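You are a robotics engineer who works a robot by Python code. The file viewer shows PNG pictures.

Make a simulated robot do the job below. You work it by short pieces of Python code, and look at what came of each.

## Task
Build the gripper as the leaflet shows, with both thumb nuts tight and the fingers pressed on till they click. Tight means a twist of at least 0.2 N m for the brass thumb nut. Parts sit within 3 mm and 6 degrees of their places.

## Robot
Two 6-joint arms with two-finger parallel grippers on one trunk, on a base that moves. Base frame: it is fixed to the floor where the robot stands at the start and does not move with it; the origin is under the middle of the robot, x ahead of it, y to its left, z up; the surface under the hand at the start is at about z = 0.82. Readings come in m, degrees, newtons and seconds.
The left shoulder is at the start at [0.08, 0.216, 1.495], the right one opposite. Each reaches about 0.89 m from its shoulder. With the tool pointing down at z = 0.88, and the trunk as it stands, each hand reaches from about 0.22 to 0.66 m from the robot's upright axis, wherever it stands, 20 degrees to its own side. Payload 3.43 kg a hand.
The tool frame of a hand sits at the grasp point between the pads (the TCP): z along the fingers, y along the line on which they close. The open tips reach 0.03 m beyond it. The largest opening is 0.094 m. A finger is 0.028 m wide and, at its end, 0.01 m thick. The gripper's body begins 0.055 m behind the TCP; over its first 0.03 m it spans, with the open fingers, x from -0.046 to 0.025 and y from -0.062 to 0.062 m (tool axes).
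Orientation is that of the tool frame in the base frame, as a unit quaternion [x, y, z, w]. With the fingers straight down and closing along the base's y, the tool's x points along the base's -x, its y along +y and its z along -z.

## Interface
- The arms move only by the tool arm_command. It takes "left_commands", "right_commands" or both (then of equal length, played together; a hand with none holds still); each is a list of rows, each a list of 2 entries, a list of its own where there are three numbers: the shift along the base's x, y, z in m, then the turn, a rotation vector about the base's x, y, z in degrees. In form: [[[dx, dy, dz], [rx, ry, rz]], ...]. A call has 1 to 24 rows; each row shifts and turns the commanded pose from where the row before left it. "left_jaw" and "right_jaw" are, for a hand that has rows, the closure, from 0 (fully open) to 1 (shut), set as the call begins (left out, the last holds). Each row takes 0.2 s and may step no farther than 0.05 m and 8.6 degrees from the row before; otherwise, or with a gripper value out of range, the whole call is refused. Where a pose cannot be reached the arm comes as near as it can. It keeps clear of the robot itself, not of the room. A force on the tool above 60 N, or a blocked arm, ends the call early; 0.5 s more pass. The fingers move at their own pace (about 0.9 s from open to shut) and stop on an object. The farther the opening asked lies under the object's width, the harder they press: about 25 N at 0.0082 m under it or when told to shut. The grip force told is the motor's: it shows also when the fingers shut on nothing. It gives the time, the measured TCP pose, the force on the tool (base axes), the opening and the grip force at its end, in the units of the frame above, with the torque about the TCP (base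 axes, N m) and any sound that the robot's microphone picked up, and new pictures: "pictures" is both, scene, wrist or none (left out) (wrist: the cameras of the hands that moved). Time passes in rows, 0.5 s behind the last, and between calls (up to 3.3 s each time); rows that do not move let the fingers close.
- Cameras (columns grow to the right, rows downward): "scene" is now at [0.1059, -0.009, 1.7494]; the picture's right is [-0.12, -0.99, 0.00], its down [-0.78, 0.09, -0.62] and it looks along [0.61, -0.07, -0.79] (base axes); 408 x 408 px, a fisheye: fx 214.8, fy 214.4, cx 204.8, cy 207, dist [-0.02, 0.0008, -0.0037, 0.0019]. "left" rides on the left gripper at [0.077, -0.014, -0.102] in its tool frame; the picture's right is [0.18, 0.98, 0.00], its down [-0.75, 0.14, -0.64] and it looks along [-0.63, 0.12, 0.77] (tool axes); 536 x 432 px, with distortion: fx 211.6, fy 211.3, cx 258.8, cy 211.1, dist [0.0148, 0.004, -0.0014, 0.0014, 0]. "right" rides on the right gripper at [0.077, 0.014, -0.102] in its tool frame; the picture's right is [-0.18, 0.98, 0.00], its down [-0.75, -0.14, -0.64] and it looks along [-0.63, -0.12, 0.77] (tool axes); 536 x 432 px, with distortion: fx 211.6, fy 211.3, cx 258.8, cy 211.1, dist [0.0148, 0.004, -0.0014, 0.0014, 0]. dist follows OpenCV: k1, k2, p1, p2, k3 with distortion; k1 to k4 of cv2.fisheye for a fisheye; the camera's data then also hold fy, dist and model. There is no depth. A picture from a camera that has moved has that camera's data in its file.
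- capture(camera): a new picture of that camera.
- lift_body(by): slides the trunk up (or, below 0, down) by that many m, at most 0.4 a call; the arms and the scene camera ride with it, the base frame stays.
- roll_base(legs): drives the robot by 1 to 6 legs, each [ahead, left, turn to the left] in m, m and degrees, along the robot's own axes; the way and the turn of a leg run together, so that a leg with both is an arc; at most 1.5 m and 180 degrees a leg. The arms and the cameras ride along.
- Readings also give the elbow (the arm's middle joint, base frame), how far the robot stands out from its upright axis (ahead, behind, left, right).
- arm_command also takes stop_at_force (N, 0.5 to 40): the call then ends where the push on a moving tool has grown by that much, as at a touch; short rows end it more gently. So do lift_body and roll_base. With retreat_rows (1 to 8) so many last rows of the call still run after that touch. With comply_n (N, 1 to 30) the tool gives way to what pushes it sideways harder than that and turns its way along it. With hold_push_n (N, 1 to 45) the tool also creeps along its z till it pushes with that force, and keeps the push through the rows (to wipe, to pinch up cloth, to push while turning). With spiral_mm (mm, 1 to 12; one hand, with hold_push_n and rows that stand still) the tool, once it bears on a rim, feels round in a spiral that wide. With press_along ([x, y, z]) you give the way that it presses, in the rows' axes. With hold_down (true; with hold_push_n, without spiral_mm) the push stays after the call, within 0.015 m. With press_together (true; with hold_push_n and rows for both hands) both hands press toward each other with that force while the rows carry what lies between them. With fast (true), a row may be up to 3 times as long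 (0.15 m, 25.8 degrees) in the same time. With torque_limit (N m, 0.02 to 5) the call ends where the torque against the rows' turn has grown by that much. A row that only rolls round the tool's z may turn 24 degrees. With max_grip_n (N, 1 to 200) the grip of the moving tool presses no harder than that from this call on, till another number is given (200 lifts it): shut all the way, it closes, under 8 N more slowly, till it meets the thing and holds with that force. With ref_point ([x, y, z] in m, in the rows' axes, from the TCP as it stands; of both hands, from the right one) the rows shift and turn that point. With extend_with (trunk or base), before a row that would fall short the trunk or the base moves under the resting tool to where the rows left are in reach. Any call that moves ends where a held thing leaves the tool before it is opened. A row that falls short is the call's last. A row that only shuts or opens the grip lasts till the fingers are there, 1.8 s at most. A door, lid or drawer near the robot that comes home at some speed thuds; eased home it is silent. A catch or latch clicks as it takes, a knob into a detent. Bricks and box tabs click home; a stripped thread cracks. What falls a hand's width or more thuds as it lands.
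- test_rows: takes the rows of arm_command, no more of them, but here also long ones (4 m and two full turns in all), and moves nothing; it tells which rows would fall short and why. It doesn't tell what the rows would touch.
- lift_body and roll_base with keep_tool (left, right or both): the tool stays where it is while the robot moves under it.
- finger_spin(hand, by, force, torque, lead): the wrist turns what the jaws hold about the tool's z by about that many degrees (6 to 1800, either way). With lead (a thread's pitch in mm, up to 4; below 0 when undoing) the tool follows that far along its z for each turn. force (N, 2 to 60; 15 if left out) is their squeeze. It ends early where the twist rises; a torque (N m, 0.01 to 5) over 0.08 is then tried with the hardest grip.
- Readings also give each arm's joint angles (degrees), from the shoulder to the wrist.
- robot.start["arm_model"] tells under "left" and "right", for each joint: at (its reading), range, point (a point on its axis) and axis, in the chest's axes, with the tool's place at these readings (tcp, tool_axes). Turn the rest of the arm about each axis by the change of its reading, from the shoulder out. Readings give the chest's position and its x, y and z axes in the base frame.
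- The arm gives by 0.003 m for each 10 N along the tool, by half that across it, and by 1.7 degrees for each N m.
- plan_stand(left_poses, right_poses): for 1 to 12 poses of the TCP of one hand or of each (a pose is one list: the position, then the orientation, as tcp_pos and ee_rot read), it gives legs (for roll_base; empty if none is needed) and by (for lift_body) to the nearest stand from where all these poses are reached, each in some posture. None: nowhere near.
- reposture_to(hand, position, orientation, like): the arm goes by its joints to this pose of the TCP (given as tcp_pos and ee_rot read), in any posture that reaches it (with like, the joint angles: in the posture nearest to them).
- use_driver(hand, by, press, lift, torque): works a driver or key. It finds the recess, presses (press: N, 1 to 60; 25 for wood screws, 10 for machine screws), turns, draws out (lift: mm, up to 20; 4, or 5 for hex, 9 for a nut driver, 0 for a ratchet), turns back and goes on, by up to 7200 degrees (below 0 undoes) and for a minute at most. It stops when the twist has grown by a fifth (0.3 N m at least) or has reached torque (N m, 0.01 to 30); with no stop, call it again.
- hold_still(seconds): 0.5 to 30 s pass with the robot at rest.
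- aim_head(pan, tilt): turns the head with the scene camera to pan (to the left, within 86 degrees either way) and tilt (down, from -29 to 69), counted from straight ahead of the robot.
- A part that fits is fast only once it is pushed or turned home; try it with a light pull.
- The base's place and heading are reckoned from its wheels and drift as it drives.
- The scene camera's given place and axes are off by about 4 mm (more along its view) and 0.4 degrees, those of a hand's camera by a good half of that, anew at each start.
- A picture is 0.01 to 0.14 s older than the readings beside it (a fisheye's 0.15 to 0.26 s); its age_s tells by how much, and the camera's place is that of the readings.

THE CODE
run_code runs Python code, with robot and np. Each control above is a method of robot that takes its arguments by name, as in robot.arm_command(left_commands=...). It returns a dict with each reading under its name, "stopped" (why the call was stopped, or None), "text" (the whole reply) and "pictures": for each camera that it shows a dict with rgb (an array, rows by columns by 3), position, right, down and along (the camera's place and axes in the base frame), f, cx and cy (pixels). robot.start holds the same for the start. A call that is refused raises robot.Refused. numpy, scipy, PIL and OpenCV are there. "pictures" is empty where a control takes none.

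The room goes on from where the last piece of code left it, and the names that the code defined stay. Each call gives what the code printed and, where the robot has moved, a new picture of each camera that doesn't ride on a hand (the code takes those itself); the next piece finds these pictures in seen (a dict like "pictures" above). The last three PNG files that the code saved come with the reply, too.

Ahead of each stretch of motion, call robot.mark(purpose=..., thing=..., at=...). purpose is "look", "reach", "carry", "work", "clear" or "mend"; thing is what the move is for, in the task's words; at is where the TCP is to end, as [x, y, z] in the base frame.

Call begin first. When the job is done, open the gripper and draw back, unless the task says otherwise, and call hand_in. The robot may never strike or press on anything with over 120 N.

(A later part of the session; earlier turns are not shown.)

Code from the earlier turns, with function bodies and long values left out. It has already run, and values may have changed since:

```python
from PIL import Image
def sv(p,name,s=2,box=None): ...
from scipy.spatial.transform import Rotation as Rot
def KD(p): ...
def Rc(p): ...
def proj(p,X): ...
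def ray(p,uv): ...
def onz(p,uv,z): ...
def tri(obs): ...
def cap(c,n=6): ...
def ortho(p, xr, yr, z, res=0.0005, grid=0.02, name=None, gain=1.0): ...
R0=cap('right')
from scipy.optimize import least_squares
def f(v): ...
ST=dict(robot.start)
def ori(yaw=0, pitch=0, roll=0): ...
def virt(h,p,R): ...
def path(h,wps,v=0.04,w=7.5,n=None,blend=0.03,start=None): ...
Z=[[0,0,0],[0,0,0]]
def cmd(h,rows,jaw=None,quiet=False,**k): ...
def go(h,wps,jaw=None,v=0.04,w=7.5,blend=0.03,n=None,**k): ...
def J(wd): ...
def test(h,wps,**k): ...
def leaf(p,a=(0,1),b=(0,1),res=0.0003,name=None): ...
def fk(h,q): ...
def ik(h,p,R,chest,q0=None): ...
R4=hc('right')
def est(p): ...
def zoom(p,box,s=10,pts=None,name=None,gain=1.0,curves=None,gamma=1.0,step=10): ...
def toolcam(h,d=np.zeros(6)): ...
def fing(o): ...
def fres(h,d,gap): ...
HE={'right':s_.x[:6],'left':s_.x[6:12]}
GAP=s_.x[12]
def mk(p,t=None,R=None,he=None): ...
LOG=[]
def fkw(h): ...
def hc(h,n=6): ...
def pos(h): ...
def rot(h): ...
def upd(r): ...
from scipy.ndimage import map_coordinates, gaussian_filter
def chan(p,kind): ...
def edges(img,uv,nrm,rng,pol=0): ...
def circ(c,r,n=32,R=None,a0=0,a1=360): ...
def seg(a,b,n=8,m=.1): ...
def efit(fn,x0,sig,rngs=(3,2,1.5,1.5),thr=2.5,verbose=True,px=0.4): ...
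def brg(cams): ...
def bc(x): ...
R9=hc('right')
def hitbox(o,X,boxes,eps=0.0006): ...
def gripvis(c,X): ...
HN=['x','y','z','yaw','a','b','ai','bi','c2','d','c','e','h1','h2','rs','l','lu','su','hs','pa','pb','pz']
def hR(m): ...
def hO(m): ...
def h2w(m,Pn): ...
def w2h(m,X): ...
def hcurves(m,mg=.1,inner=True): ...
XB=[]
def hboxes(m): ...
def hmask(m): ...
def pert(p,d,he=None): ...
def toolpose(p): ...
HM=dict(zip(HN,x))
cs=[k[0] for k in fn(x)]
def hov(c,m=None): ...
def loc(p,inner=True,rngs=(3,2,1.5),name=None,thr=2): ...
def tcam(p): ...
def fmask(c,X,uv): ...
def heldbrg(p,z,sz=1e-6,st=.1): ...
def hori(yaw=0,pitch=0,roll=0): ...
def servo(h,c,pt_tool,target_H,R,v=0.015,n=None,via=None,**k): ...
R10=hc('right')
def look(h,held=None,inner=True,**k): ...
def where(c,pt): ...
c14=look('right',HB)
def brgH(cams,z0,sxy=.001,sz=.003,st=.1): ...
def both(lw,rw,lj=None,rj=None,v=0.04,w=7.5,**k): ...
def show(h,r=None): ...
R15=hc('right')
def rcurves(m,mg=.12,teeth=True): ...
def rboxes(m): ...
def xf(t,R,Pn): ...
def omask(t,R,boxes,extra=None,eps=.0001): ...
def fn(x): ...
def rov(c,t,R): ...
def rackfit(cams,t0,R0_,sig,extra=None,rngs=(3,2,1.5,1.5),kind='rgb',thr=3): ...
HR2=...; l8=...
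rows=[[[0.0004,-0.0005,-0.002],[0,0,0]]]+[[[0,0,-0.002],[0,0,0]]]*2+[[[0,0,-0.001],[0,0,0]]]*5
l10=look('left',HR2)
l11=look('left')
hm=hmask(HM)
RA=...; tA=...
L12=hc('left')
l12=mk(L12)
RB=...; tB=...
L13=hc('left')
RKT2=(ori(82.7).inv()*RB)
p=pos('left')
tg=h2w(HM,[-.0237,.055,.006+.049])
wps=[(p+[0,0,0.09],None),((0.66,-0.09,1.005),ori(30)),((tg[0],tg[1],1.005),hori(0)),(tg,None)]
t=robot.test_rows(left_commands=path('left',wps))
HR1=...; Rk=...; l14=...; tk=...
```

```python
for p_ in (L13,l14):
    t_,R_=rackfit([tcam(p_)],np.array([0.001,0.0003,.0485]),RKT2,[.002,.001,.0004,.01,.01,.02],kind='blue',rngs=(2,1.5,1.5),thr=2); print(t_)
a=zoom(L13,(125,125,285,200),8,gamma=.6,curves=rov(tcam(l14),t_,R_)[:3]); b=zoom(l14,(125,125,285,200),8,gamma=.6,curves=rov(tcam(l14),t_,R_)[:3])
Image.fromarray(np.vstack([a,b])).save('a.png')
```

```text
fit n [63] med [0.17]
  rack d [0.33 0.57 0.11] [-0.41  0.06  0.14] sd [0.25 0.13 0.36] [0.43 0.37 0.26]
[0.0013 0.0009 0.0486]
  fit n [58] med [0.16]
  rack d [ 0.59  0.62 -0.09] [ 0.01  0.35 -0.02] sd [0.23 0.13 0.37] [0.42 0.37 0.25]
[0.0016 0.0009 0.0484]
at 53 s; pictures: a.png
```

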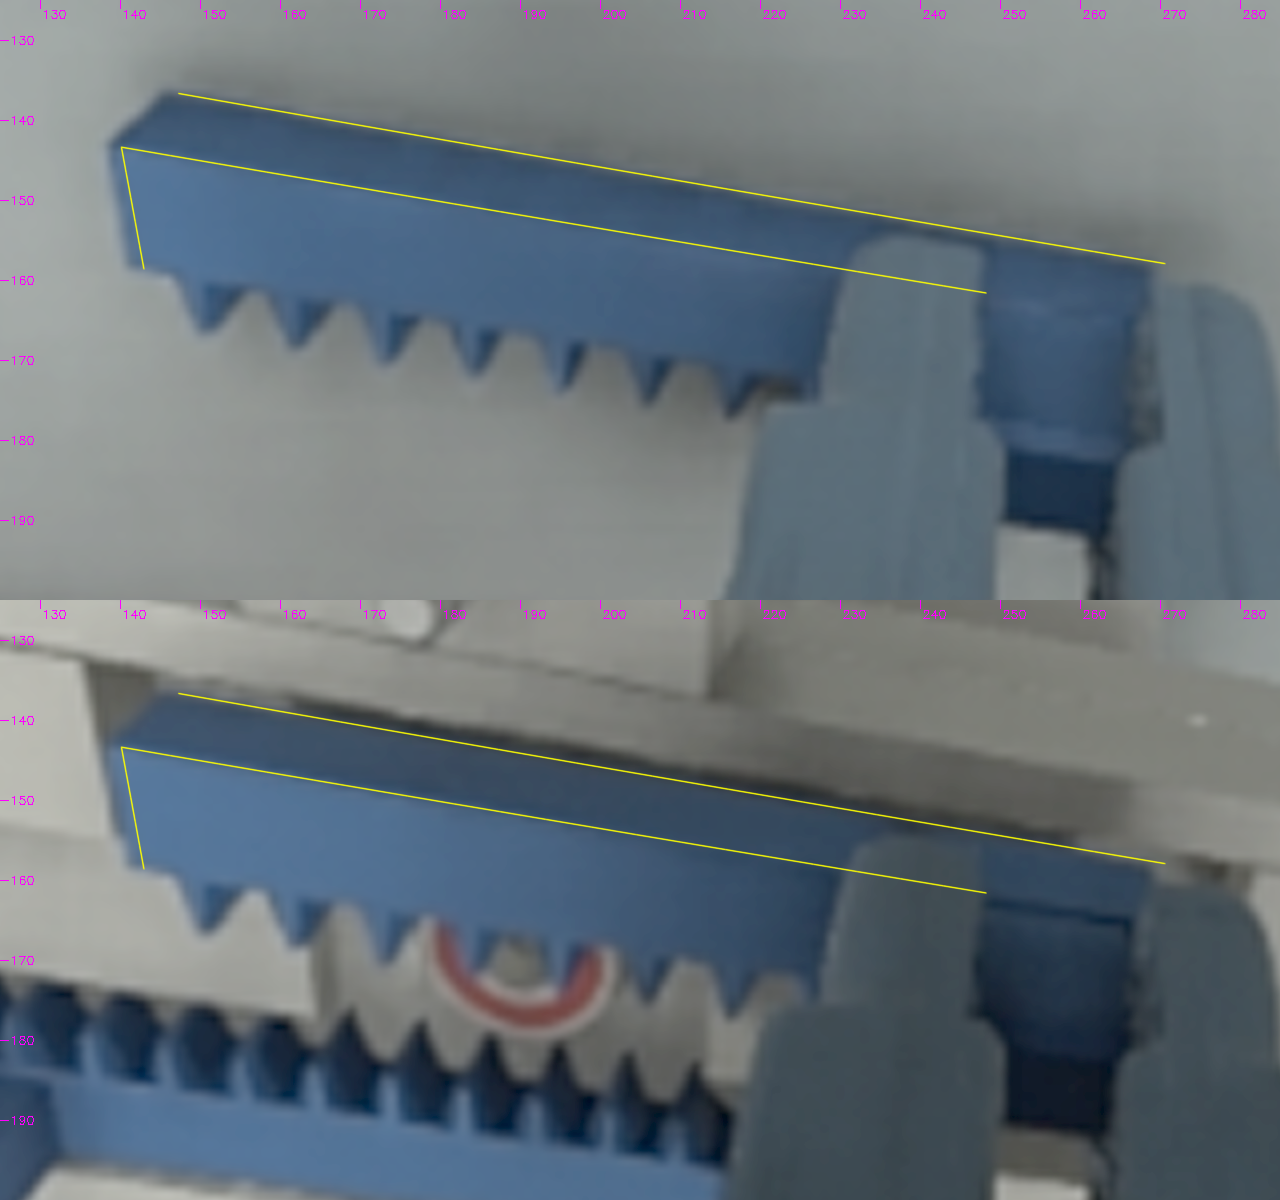

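```python
tk=np.array([.0014,0,.0485]); Rk=RKT2
servo('left',l14,tk,[-.0231,.055,-.0075],hori(0),via=[[-.023,.055,.003]],v=.005,stop_at_force=5)
l15=look('left',HR1); w1=where(l15,tk); w2=where(l15,tk+Rk.apply([-.08,0,0])); print(w1,w2)
if not ST['stopped'] and abs((w1[0]+w2[0])/2+23.5)<1.5:
    d=hR(HM).apply([(-23.5-(w1[0]+w2[0])/2)/1000,(55-w1[1])/1000,-.0015])
    cmd('left',[[d.tolist(),[0,0,0]]]+[[[0,0,-0.002],[0,0,0]]]*1+[[[0,0,-0.001],[0,0,0]]]*7,stop_at_force=3)
    l16=look('left',HR1); print(where(l16,tk),where(l16,tk+Rk.apply([-.08,0,0])))
    zoom(l16,(40,90,340,260),4,name='a.png',gamma=.8,step=20)
```

```text
servo shift mm [  2.76  -0.05 -13.36]
left t 53.9 p [ 0.5872 -0.1921  0.9506] ypr [-1.89  0.09 -0.09] F [0.7, -0.4, 0.2] T [0.03, 0.03, -0.05] open 0.0127 grip 24.9 q [-45.0, 8.9, 0.0, 90.1, 0.1, -99.0, 43.0] stopped None
  tcp [ 0.5869 -0.1915  0.9506] cam [ 0.5884 -0.193   0.9519] fk [ 0.5875 -0.1927  0.9506]
  fit n [155] med [0.13]
  loc d [ 0.01 -0.38 -0.61  2.71  3.59  2.58] sd [0.12 0.09 0.17] tcp in H [-20.62  54.47  41.33] ypr [0.11 0.28 0.11]
[-22.26  54.56  -7.16] [-22.1  -25.44  -7.31]
left t 56.1 p [ 0.5862 -0.1926  0.9435] ypr [-1.89  0.09 -0.09] F [-0.1, -0.7, 0.9] T [0.04, 0.05, 0.0] open 0.0127 grip 24.9 q [-45.1, 8.7, 0.0, 89.1, 0.1, -97.8, 43.1] stopped stopped in row 8 (left hand): the force on the tool changed by as much as was asked; the commanded pose now lies on the row's line, as far along as the tool got
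  tcp [ 0.5862 -0.1929  0.9433] cam [ 0.5863 -0.1929  0.9451] fk [ 0.5861 -0.1924  0.9436]
  fit n [150] med [0.14]
  loc d [ 0.39  0.07 -0.32  3.18  4.18  2.26] sd [0.12 0.09 0.16] tcp in H [-21.6  54.7  34.6] ypr [0.09 0.3  0.12]
[-23.25  54.8  -13.9 ] [-23.12 -25.2  -14.07]
at 56 s; pictures: scene, a.png
```

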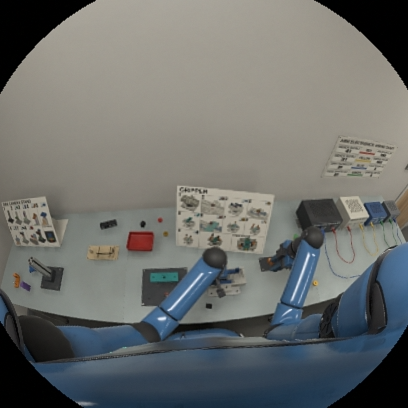

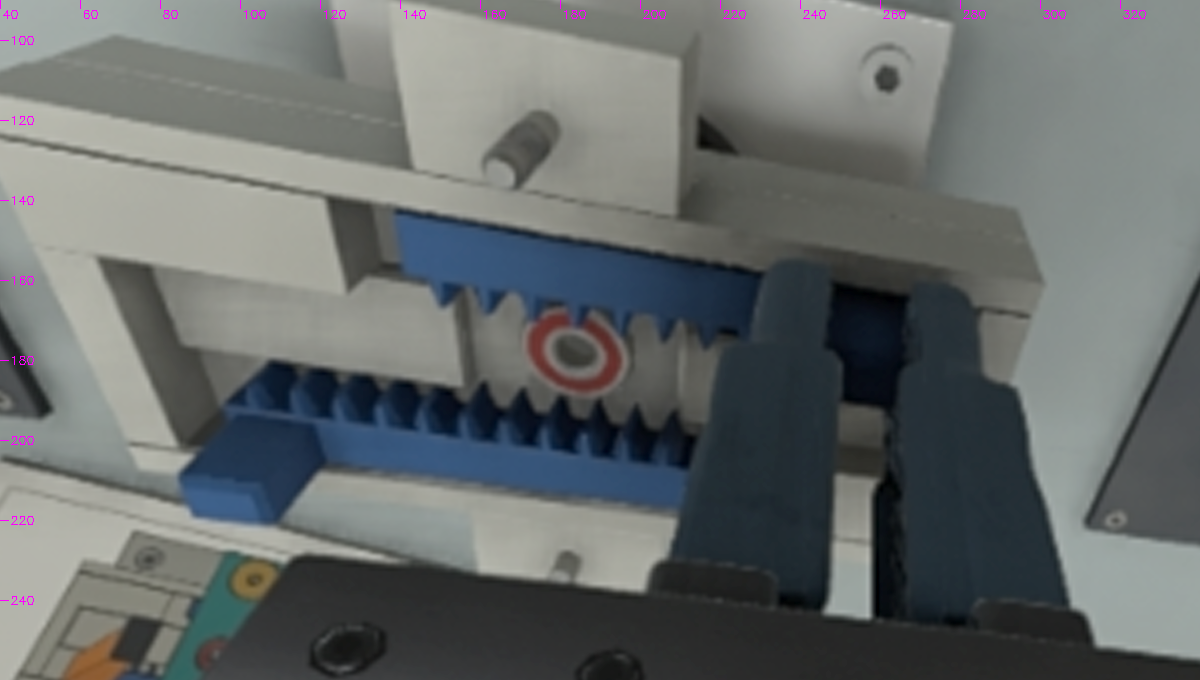

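```python
G,e_=tri([(cs[1],(373.5,163.3)),(cs[0],(440.3,41.7))]); print(G,e_, tri([(cs[1],(368.3,157.5)),(cs[0],(431.3,41.0))]))
p=pos('left')
robot.mark(purpose='clear',thing='rack',at=(p+[0,0,.04]).tolist())
cmd('left',[Z,Z,Z,[[0,0,.008],[0,0,0]],[[0,0,.016],[0,0,0]],[[0,0,.016],[0,0,0]]],jaw=J(0.03))
XB+=[((-.012,.066,-.014),(-.03,-.026,-.0015)),((-.018,.063,-.014),(-.03,.047,.019))]
l17=look('left')
robot.mark(purpose='reach',thing='pinion',at=[G[0],G[1],0.875])
go('left',[((0.572,-0.08,0.985),None),((G[0]+0.0,G[1],0.915),ori(0))])
L18=hc('left'); l18=mk(L18)
ortho(l17,(0.55,0.67),(-0.34,-0.15),HM['z']-.002,res=0.00015,grid=0.01,name='a.png')
zoom(l18,(205,100,310,200),10,name='b.png',gamma=.7)
```

```text
[ 0.563  -0.0495  0.8568] [array([-0.07,  0.21]), array([-0.07, -0.22])] (array([ 0.5627, -0.0504,  0.8413]), [array([ 0.02, -0.05]), array([0.02, 0.05])])
left t 58.1 p [ 0.5867 -0.1921  0.9837] ypr [-1.84 -0.01 -0.12] F [0.4, -0.7, 0.3] T [0.0, 0.02, 0.0] open 0.0299 grip 0.0 q [-44.9, 9.1, 0.0, 95.8, 0.1, -104.8, 43.0] stopped None
  tcp [ 0.5865 -0.1932  0.9836] cam [ 0.5873 -0.1919  0.9835] fk [ 0.5868 -0.1911  0.9837]
  fit n [197] med [0.15]
  loc d [-0.04  0.25 -0.07  2.77  3.88  1.29] sd [0.13 0.12 0.17] tcp in H [-21.38  55.72  74.58] ypr [0.09 0.19 0.05]
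left t 59.7 p [ 0.562  -0.051   0.9146] ypr [-0.39 -0.16 -0.08] F [-0.7, 0.2, 0.0] T [-0.01, 0.02, 0.03] open 0.0299 grip 0.1 q [-29.3, -8.2, 0.0, 102.8, 0.0, -94.5, 28.9] stopped None
  tcp [ 0.5621 -0.0518  0.9147] cam [ 0.562  -0.0505  0.9164] fk [ 0.5619 -0.0501  0.9145]
at 60 s; pictures: scene, a.png, b.png
```

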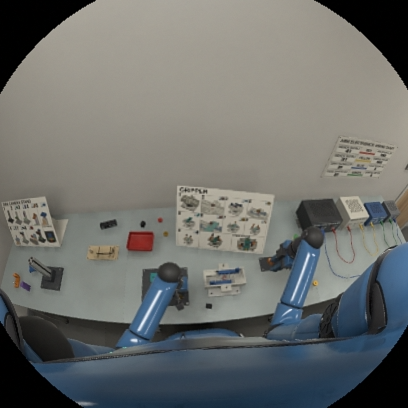

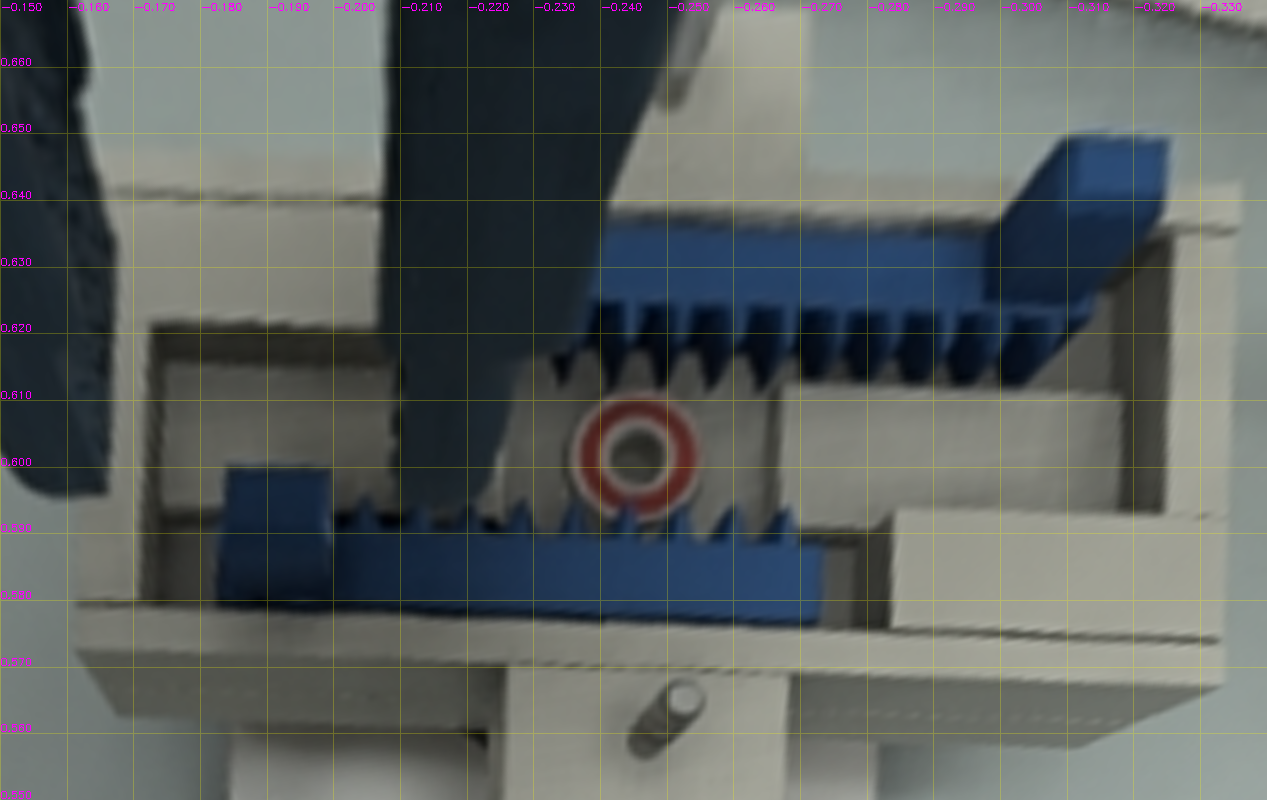

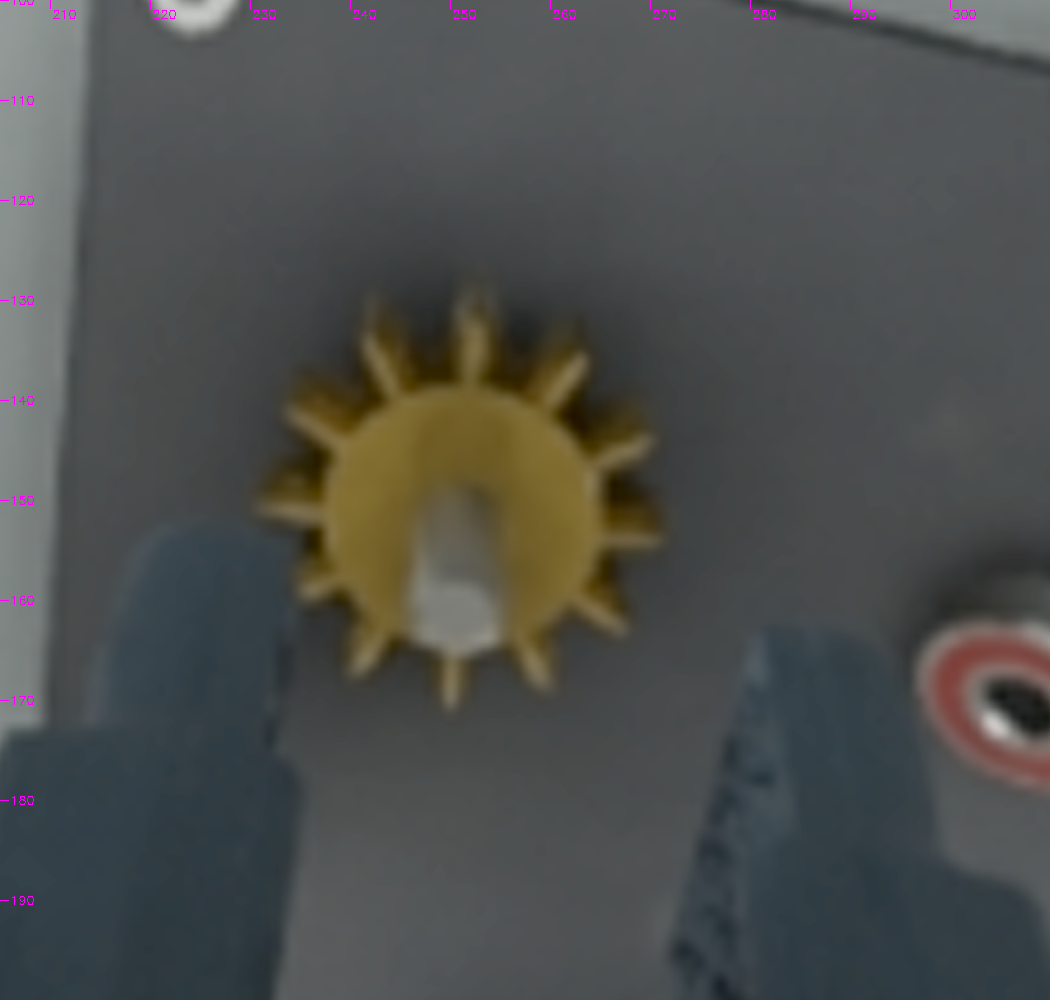

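```python
import time
XBall=list(XB)
VV=[(R0,[]),(R4,[]),(R9,[]),(R10,[]),(c14,[((-.013,-.013,-.02),(.013,.013,-.010))]),(l8,[((-.013,-.013,-.02),(.013,.013,-.010))]),(l11,XBall[:2]+[((-.013,-.013,-.02),(.013,.013,-.010))]),(l16,XBall+[((-.013,-.013,-.02),(.013,.013,-.010))]),(l17,XBall+[((-.013,-.013,-.02),(.013,.013,-.010))])]
for p_,_ in VV: p_['tp']=toolpose(p_)
def cams_of(x):
    n=len(HN); he={'right':x[n:n+6],'left':x[n+6:n+12]}
    return [pert(p_,x[n+13+6*i:n+19+6*i],he[p_['h']]) for i,(p_,_) in enumerate(VV)]
n=len(HN); x=np.r_[[HM[k] for k in HN],HE['right'],HE['left'],GAP,np.zeros(6*len(VV))]
x00=x.copy(); psig=np.r_[[.005,.005,.0006,.001,.001,.01],([.0005]*3+[.0008]*3)*(len(VV)-1)]
t0=time.time()
for rng in (2.5,1.5,1.2):
    m=dict(zip(HN,x)); Pn=h2w(m,np.vstack(hcurves(m))); D=[]
    for c,(p_,xb) in zip(cams_of(x),VV):
        XB[:]=xb
        uv=proj(c,Pn[:,:3]); t=proj(c,Pn[:,:3]+1e-4*Pn[:,3:])-uv; t/=np.linalg.norm(t,axis=1,keepdims=True)+1e-12; nr=np.c_[t[:,1],-t[:,0]]
        off,st=edges(chan(c,'rgb'),uv,nr,rng); ok=(st>2)&hmask(m)(c,Pn[:,:3],uv); D.append((ok,uv+off[:,None]*nr,nr,np.clip(st/8,0,1)))
    def res(x):
        m=dict(zip(HN,x)); Pn=h2w(m,np.vstack(hcurves(m)))
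        o=np.concatenate([((proj(c,Pn[ok,:3])-q[ok])*nr[ok]).sum(1)*w[ok]/.4 for c,(ok,q,nr,w) in zip(cams_of(x),D)])
        return np.r_[.6*np.sign(o)*np.sqrt(np.log1p(o**2)),(x[:n]-x00[:n])/.004,fres('right',x[n:n+6],x[n+12]),fres('left',x[n+6:n+12],x[n+12]),x[n+13:]/psig]
    x=least_squares(res,x,x_scale=1e-3,max_nfev=8).x
XB[:]=XBall
print(time.time()-t0)
print({k:round(float(v)*1000,2) for k,v in zip(HN,x)}); print(x[n:n+13]*1000); print(x00[n:n+13]*1000); print(np.round(x[n+13:].reshape(-1,6)*1000,2))
XBA=x.copy()
for h in ('left','right'):
    A=np.array([[a-f_,b-f_] for hh,a,b,f_ in LOG if hh==h]); print(h,A.mean(0)*1000,A.std(0)*1000)
```

```text
3.3108112812042236
{'x': 606.56, 'y': -247.52, 'z': 908.98, 'yaw': -32.47, 'a': 37.22, 'b': 85.13, 'ai': 30.18, 'bi': 75.68, 'c2': 12.14, 'd': 35.6, 'c': 11.14, 'e': 21.99, 'h1': 9.37, 'h2': 14.73, 'rs': 11.5, 'l': 20.86, 'lu': 61.96, 'su': 47.44, 'hs': 19.94, 'pa': 59.43, 'pb': 69.34, 'pz': 80.24}
[-0.8353  1.8653  1.2655 -1.6156 -5.198  -2.3957  0.429   1.8887 -0.658  -5.5943 -1.2054 -1.0159  2.5216]
[-1.2641  2.069   0.7237 -0.4062 -0.799  -2.3702  0.5516  2.6722 -1.1283 -2.4209 -0.2717  1.6091  2.6859]
[[ 0.63  0.39  0.01 -0.03 -0.    0.15]
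 [ 0.11  0.49  0.75  0.02 -0.26 -0.08]
 [-0.04 -0.05 -0.06  0.05  0.08  0.16]
 [-0.5  -0.25 -0.69  0.04  0.28 -0.13]
 [ 0.94  0.03  0.09 -0.02 -0.1   0.01]
 [-0.37 -0.09  0.23 -0.07  0.02  0.04]
 [-0.37  0.17 -0.24  0.01 -0.06 -0.03]
 [ 0.34 -0.22 -0.   -0.02 -0.02  0.2 ]
 [-0.11 -0.09 -0.08  0.04  0.01 -0.04]]
left [[ 0.279  -0.3323 -0.1696]
 [-0.0523 -0.2895  0.6128]] [[0.6014 0.8437 0.399 ]
 [0.8552 0.6435 0.6237]]
right [[ 0.2949 -0.8594 -0.3976]
 [ 0.3518 -0.3258 -0.5415]] [[0.6919 0.5772 0.5989]
 [0.446  0.5882 0.2794]]
at 60 s; pictures: none, as the robot has not moved
```

```python
HM=dict(zip(HN,XBA)); HE={'right':XBA[n:n+6].copy(),'left':XBA[n+6:n+12].copy()}; GAP=XBA[n+12]
CB=cams_of(XBA); l17=CB[-1]; l11=CB[6]; l18=mk(L18)
xb=brgH([CB[5],CB[6],CB[8]],-.012)
def gearfit(cams,x0,sig,extra=None,rngs=(3,2,1.5,1.5)):
    # x: top-face centre, disc radius, shaft height, shaft-top radius
    def fn(x):
        o=[]
        for c in cams:
            o+=[(c,'rgb',circ(x[:3],x[3],48),lambda c,X,uv:fmask(c,X,uv)),(c,'rgb',circ(x[:3]+[0,0,x[4]],x[5],16),fmask)]
        return o
    return efit(fn,x0,sig,rngs=rngs,thr=4)
xg,sd=gearfit([l18,CB[0],CB[1]],[.563,-.05,.841,.0119,.016,.0036],[.003,.003,.003,.001,.003,.001]); print(xg*1000,sd*1000)
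def phase(c,cen,R=Rot.identity(),rs=(.0135,.015,.0162),extra=None):
    a=np.radians(np.arange(0,360,1.)); g=c['rgb'].astype(float); ch=g[...,0]-g[...,2]; z=0; pr=[]
    for r in rs:
        X=cen+R.apply(np.c_[r*np.cos(a),r*np.sin(a),0*a]); uv=proj(c,X); ok=fmask(c,X,uv)
        v=map_coordinates(ch*.5+g[...,0]*.5,[uv[:,1],uv[:,0]],order=1); pr.append(np.where(ok,v,np.nan))
    f_=np.nanmean(np.array(pr).reshape(len(rs)*12,30),0)
    return np.degrees(np.angle((f_*np.exp(1j*12*np.radians(np.arange(30)))).sum()))/12, int(np.argmax(f_))
for c in (l18,CB[0],CB[1]): print(phase(c,xg[:3]))
def gcur(cen,R,ph,hs=.016):
    C=[circ(cen,.0119,49,R,0,367.5)[:,:3],circ(cen+R.apply([0,0,hs]),.0037,17,R,0,382.5)[:,:3]]
    for k in range(12):
        a=np.radians(ph+30*k); C.append(cen+R.apply([[r*np.cos(a),r*np.sin(a),0] for r in (.012,.0175)]))
    return C
ph=phase(l18,xg[:3])[0]
zoom(l18,(220,120,285,180),12,name='a.png',gamma=.7,curves=[proj(l18,k) for k in gcur(xg[:3],Rot.identity(),ph,xg[4])])
zoom(CB[0],(405,10,460,70),12,name='b.png',gamma=.6,curves=[proj(CB[0],k) for k in gcur(xg[:3],Rot.identity(),ph,xg[4])+gcur(xg[:3]-[0,0,.01],Rot.identity(),ph,xg[4])[2:]])
def horth(c,z,ur=(-.035,.035),vr=(-.04,.04),res=.0001,grid=.005,gain=1.,gamma=1.):
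    q=dict(c); q['position']=w2h(HM,c['position']); M=hR(HM).inv().as_matrix()@Rc(c); q['right'],q['down'],q['along']=M[:,0],M[:,1],M[:,2]
    q['rgb']=(255*(c['rgb']/255.)**gamma).astype(np.uint8)
    return ortho(q,ur,vr,z,res,grid,gain=gain)
Image.fromarray(np.hstack([horth(l11,-.002,gamma=.7),horth(l17,-.002,gamma=.7)])).save('c.png')
```

```text
fit n [64, 64, 53] med [0.16, 0.14, 0.18]
  brg in H [  0.25   0.05 -11.5    4.06  -7.83] [ 0.04  0.04  0.17 24.81 22.33]
  fit n [26, 8, 46, 16, 15, 0] med [0.86, 0.23, 0.18, 0.13, 0.41, None]
[563.5058 -48.6659 839.3248  12.3725  17.1199   2.9266] [0.0915 0.1446 0.2814 0.0644 0.2949 0.1017]
(np.float64(-9.471841640582074), 20)
(np.float64(5.242091992419977), 5)
(np.float64(4.501646582651597), 3)
at 60 s; pictures: a.png, b.png, c.png
```

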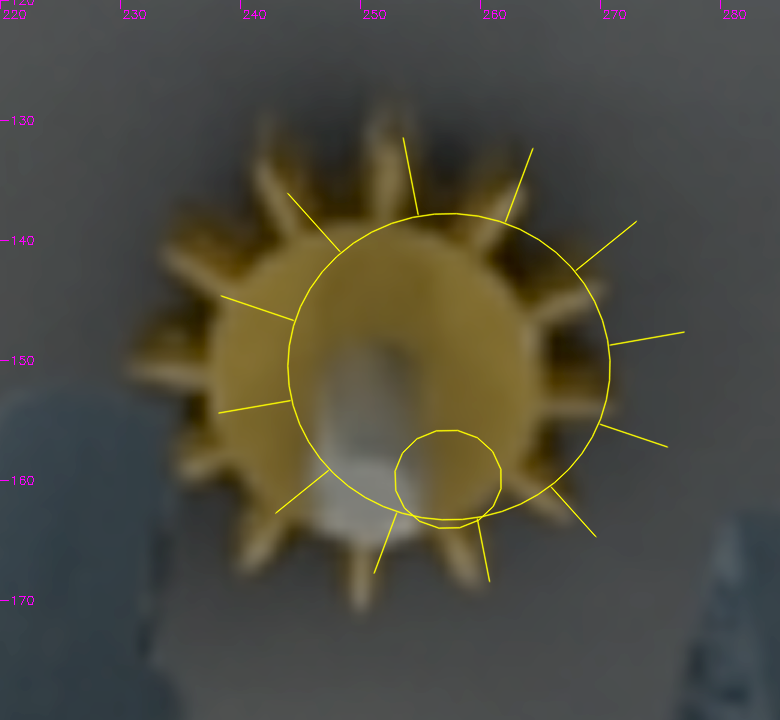

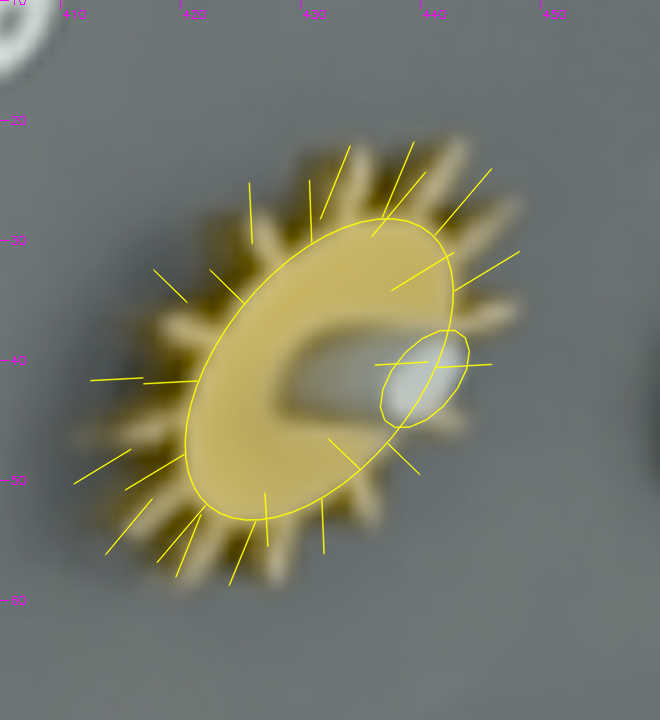

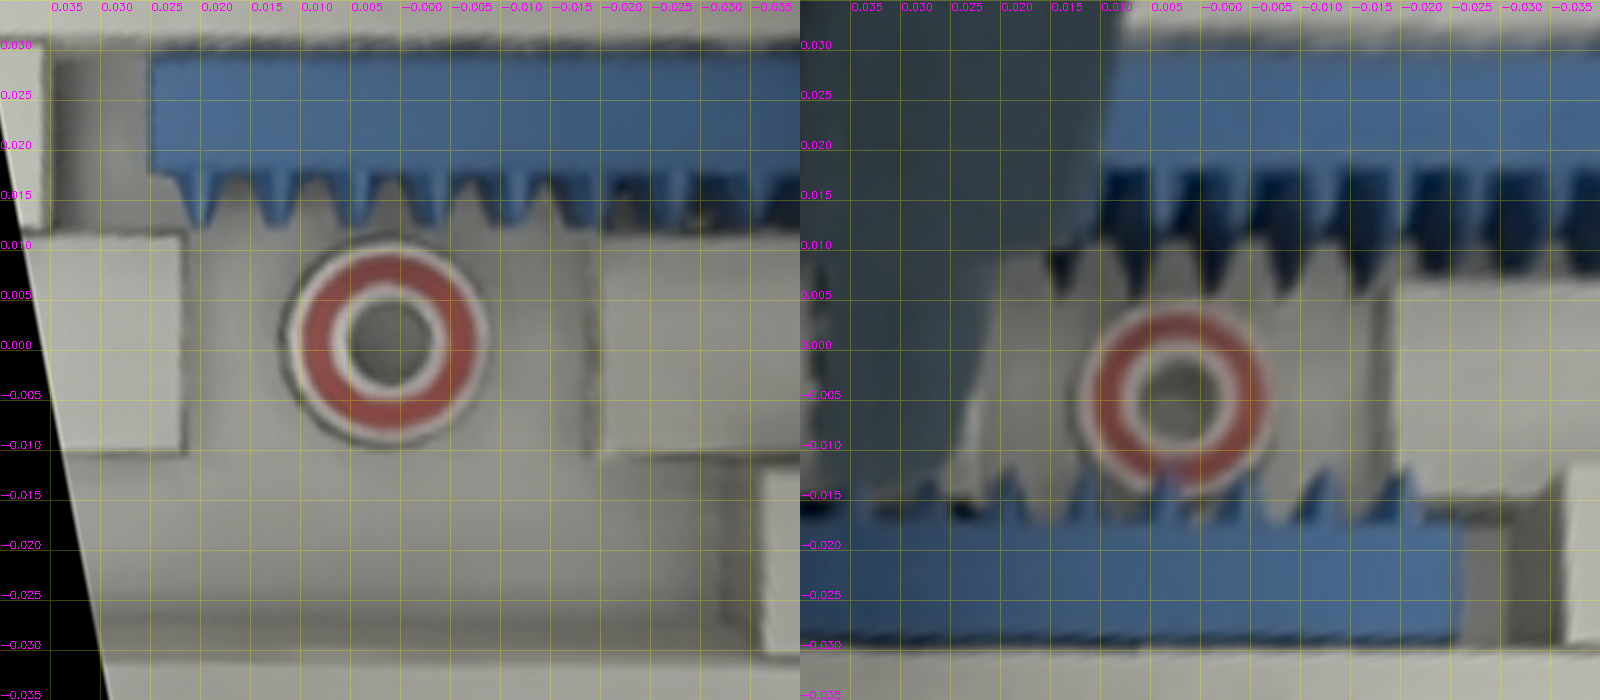

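```python
G1,e_=tri([(CB[1],(373.5,163.3)),(CB[0],(440.3,41.7)),(l18,(250.5,161.7))]); print(G1,e_)
G0,e_=tri([(CB[1],(368.3,157.5)),(CB[0],(431.6,40.8)),(l18,(251.3,152.5))]); print(G0,e_)
xg,sd=gearfit([l18,CB[0],CB[1]],[*G0,.0119,.016,.0036],[.003,.003,.003,.001,.003,.001],rngs=(2,1.5,1.5)); print(xg*1000,sd*1000)
for c in (l18,CB[0],CB[1]): print(phase(c,xg[:3]))
ph=phase(l18,xg[:3])[0]
a=zoom(l18,(220,120,285,180),11,gamma=.7,curves=[proj(l18,k) for k in gcur(xg[:3],Rot.identity(),ph,xg[4])])
b=zoom(CB[0],(405,10,460,70),11,gamma=.6,curves=[proj(CB[0],k) for k in gcur(xg[:3],Rot.identity(),ph,xg[4])+gcur(xg[:3]-[0,0,.01],Rot.identity(),ph,xg[4])[2:]])
Image.fromarray(np.hstack([a,b])).save('a.png')
ims=[]
for c in (l17,CB[7],mk(R15)):
    u,v=proj(c,xg[:3])[0]; print(u,v); ims.append(zoom(c,(int(u)-25,int(v)-25,int(u)+25,int(v)+25),9,gamma=.6))
Image.fromarray(np.hstack(ims)).save('b.png')
```

```text
[ 0.5622 -0.0542  0.8642] [array([0.22, 0.21]), array([-0.52, -0.02]), array([0.13, 0.16])]
[ 0.5621 -0.054   0.8477] [array([ 0.3 , -0.05]), array([-0.41,  0.25]), array([0.12, 0.15])]
  fit n [46, 14, 45, 16, 15, 0] med [0.13, 0.16, 0.22, 0.26, 0.18, None]
[561.9968 -54.172  847.6884  11.8947  17.2417   3.0521] [0.0747 0.0745 0.1769 0.0467 0.2355 0.0856]
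(np.float64(4.978733480580978), 5)
(np.float64(5.279995907774498), 5)
(np.float64(7.435410881522313), 6)
384.4894962184743 122.14949066000139
404.7213791867139 136.00336508535236
329.0051226154303 223.29248632001048
at 60 s; pictures: a.png, b.png
```

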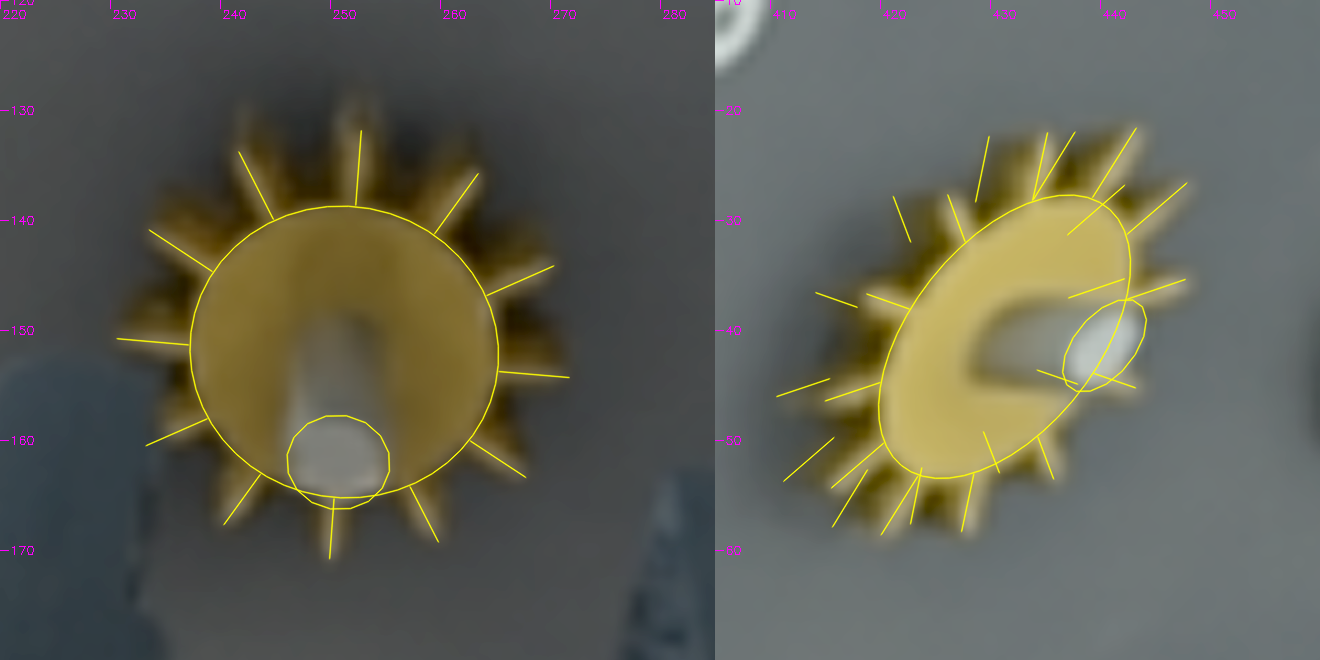

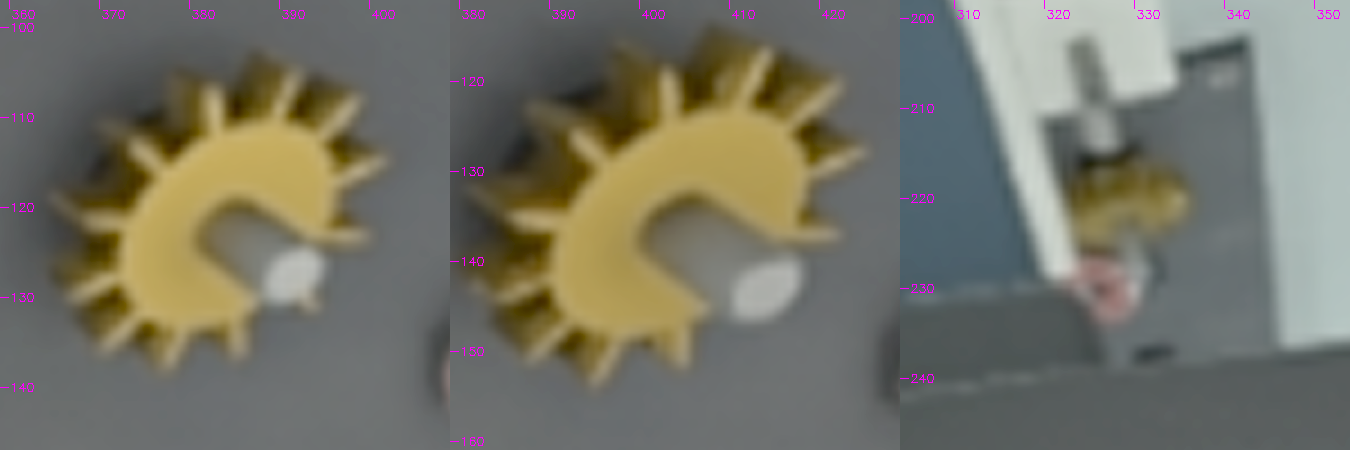

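```python
go('left',[((0.562,-0.0541,0.90),ori(3)),((0.562,-0.0541,0.8805),None)],v=0.02,blend=0.01,jaw=J(0.02))
L19=hc('left'); l19=mk(L19)
xg2,sd=gearfit([l19],xg,[.003,.003,.0007,1e-5,1e-5,1e-5],rngs=(3,2,1.5)); print(xg2[:3],l19['t'])
d=xg2[:3]-l19['t']; d[2]=0; print(d)
assert np.linalg.norm(d)<.004
cmd('left',[[(d*.85).tolist(),[0,0,0]],Z,Z],jaw=1,max_grip_n=20)
L20=hc('left')
def heldgear(p,z,sz=.0005):
    c=tcam(p)
    x,sd=efit(lambda x:[(c,'rgb',circ(x[:3],.0119,72),fmask)],[0,0,z],[.002,.001,sz],rngs=(3,2,1.5),thr=3)
    ph=phase(c,x,Rot.from_euler('y',180,degrees=True)); print('  gear in tool',x*1000,sd*1000,'phase rel. to hand yaw',ph); return x,ph[0]
pg,ph=heldgear(L20,float(mk(L20)['t'][2]-xg2[2]))
zoom(L20,(215,130,300,210),10,name='a.png',gamma=.6,curves=[proj(tcam(L20),k) for k in gcur(pg,Rot.from_euler('y',180,degrees=True),ph)])
```

```text
left t 60.6 p [ 0.5633 -0.0529  0.88  ] ypr [ 3.24 -0.03  0.11] F [0.5, 0.2, 0.8] T [0.02, 0.03, -0.01] open 0.0198 grip 0.1 q [-29.6, -7.3, 0.0, 95.7, -0.1, -88.4, 32.8] stopped None
  tcp [ 0.5632 -0.0533  0.8803] cam [ 0.5636 -0.0541  0.8809] fk [ 0.5634 -0.0524  0.8797]
  fit n [24, 16] med [0.13, 0.35]
[ 0.5625 -0.0545  0.8468] [ 0.5634 -0.0531  0.8802]
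[-0.0009 -0.0014  0.    ]
left t 61.4 p [ 0.5626 -0.0542  0.8802] ypr [ 3.19 -0.03  0.11] F [0.0, 0.3, 0.7] T [-0.03, 0.0, 0.01] open 0.0066 grip 21.2 q [-29.9, -7.3, 0.0, 95.8, -0.1, -88.5, 33.0] stopped None
   extra {'left_mean force': [-0.52, -0.58, 0.14], 'right_mean force': [-0.02, -0.32, 0.15]}
  tcp [ 0.5627 -0.0546  0.8801] cam [ 0.5629 -0.054   0.8801] fk [ 0.5625 -0.0538  0.8803]
  fit n [7] med [0.12]
  gear in tool [-0.7839  0.1657 33.3772] [0.3071 0.6641 0.4961] phase rel. to hand yaw (np.float64(3.6208977637738333), 7)
at 61 s; pictures: scene, a.png
```

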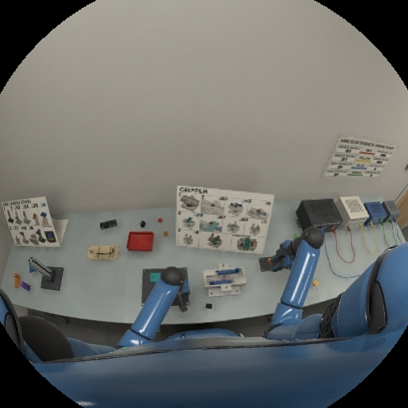

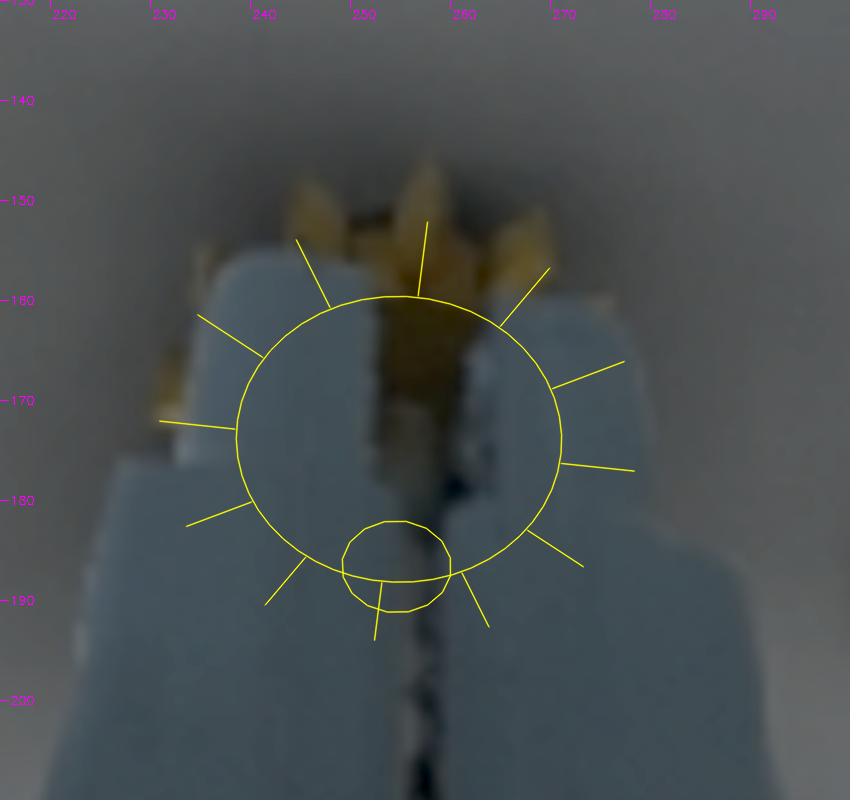

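```python
pg=np.array([-.0004,0,.0333])
robot.mark(purpose='carry',thing='pinion',at=h2w(HM,[0,0,.032]).tolist())
p=pos('left'); tg=h2w(HM,[0,0,.013+.0333])
rows=[[[0,0,.006],[0,0,0]],[[0,0,.012],[0,0,0]]]+path('left',[(p+[0,0,0.09],None),((0.585,-0.14,1.005),hori(0)),((tg[0],tg[1],1.0),None),(tg,None)],start=(p+[0,0,.018],rot('left')),v=.035)
cmd('left',rows)
HG=[((-.019,-.019,.03),(.019,.019,.046))]
l21=look('left',HG); print(where(l21,pg)); heldgear(l21,.0333)
RG=Rot.from_euler('y',180,degrees=True)
a=zoom(L20,(215,130,300,210),8,gamma=.6,curves=[proj(tcam(L20),k) for k in gcur(pg,RG,2)]); b=zoom(l21,(215,130,300,210),8,gamma=.6,curves=[proj(tcam(L20),k) for k in gcur(pg,RG,2)])
Image.fromarray(np.hstack([a,b])).save('a.png')
zoom(l21,(110,70,410,240),4,curves=hov(l21),name='b.png',gamma=.8,step=20)
```

```text
left t 64.3 p [ 0.6035 -0.2467  0.9568] ypr [-1.82  0.13  0.26] F [0.4, -0.3, -0.2] T [-0.04, -0.03, -0.05] open 0.0066 grip 20.4 q [-48.5, 17.3, 0.0, 79.7, -0.1, -97.3, 46.6] stopped None
  tcp [ 0.6043 -0.2471  0.9569] cam [ 0.6033 -0.2468  0.9571] fk [ 0.6027 -0.2463  0.9568]
  fit n [183] med [0.12]
  loc d [0.26 0.44 0.32 0.6  0.93 0.68] sd [0.07 0.09 0.09] tcp in H [-3.1   1.23 48.24] ypr [0.1  0.14 0.31]
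[-2.78  1.41 14.94]
  fit n [6] med [0.11]
  gear in tool [-0.7196  0.1402 33.2749] [0.3215 0.73   0.4961] phase rel. to hand yaw (np.float64(1.981651181065524), 0)
at 64 s; pictures: scene, a.png, b.png
```

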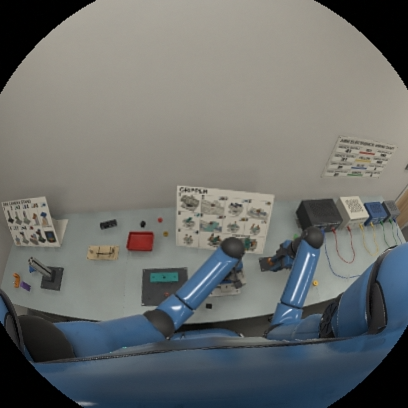

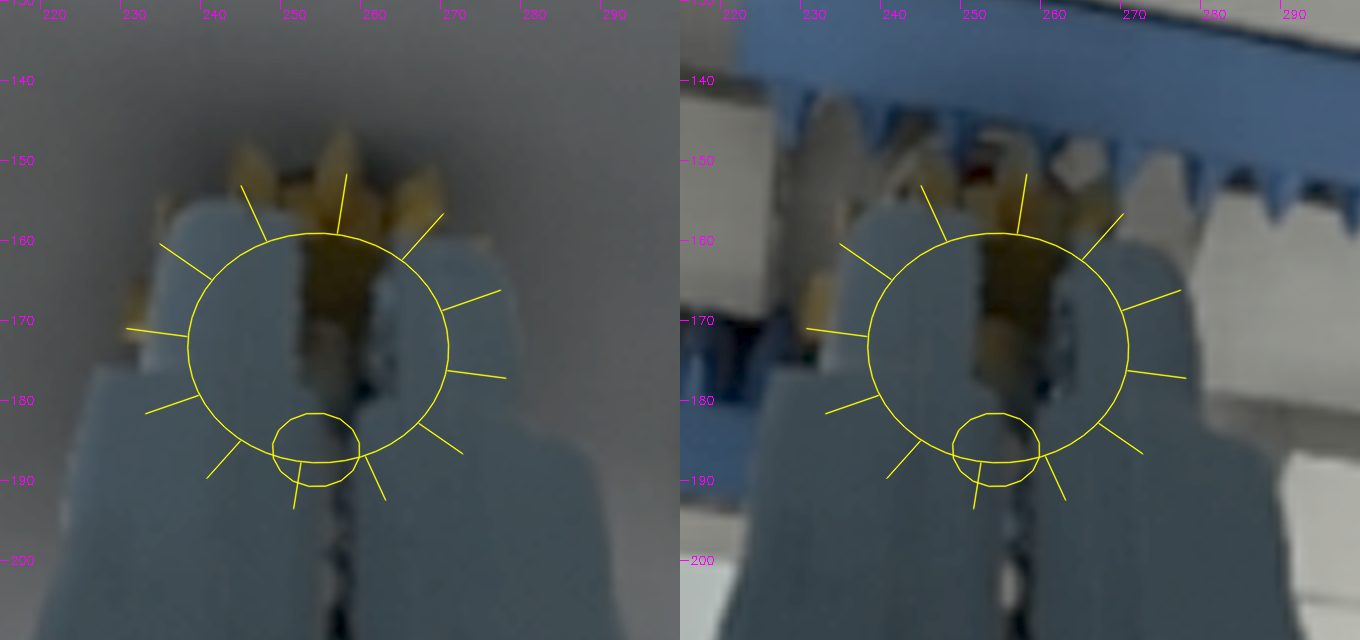

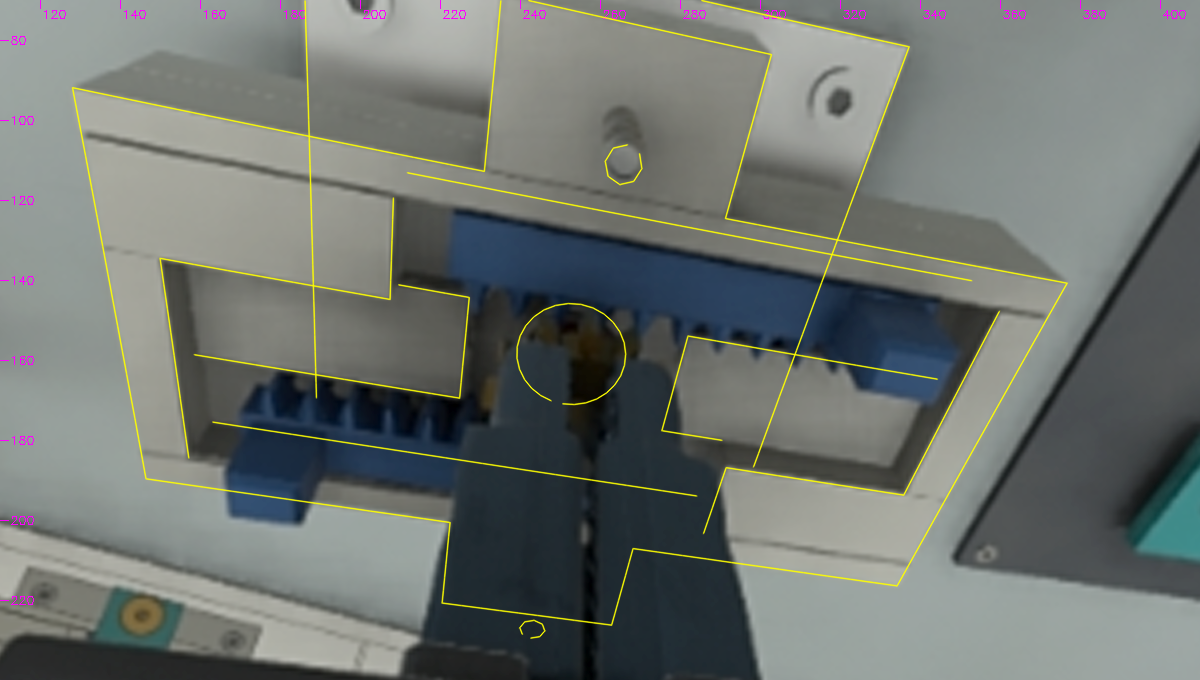

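```python
pg=np.array([-.0005,0,.0333])
servo('left',l21,pg,[.0002,0,.0095],hori(0),n=3)
l22=look('left',HG); print(where(l22,pg))
zoom(l22,(215,130,300,210),8,gamma=.6,name='a.png')
```

```text
servo shift mm [ 2.76 -1.32 -5.44]
left t 65.1 p [ 0.607  -0.2494  0.9532] ypr [-1.79 -0.11 -0.4 ] F [-1.7, 0.8, 5.4] T [0.02, -0.05, 0.01] open 0.0066 grip 20.9 q [-48.0, 17.8, 0.0, 78.2, 0.2, -95.7, 46.2] stopped None
  tcp [ 0.6073 -0.2501  0.9532] cam [ 0.6073 -0.249   0.9532] fk [ 0.6067 -0.2487  0.9531]
  fit n [186] med [0.12]
  loc d [ 0.64  0.91 -0.55  0.49  2.22  0.18] sd [0.06 0.09 0.08] tcp in H [ 1.11 -0.63 43.65] ypr [ 0.09  0.01 -0.34]
[ 1.6  -0.83 10.35]
at 65 s; pictures: scene, a.png
```

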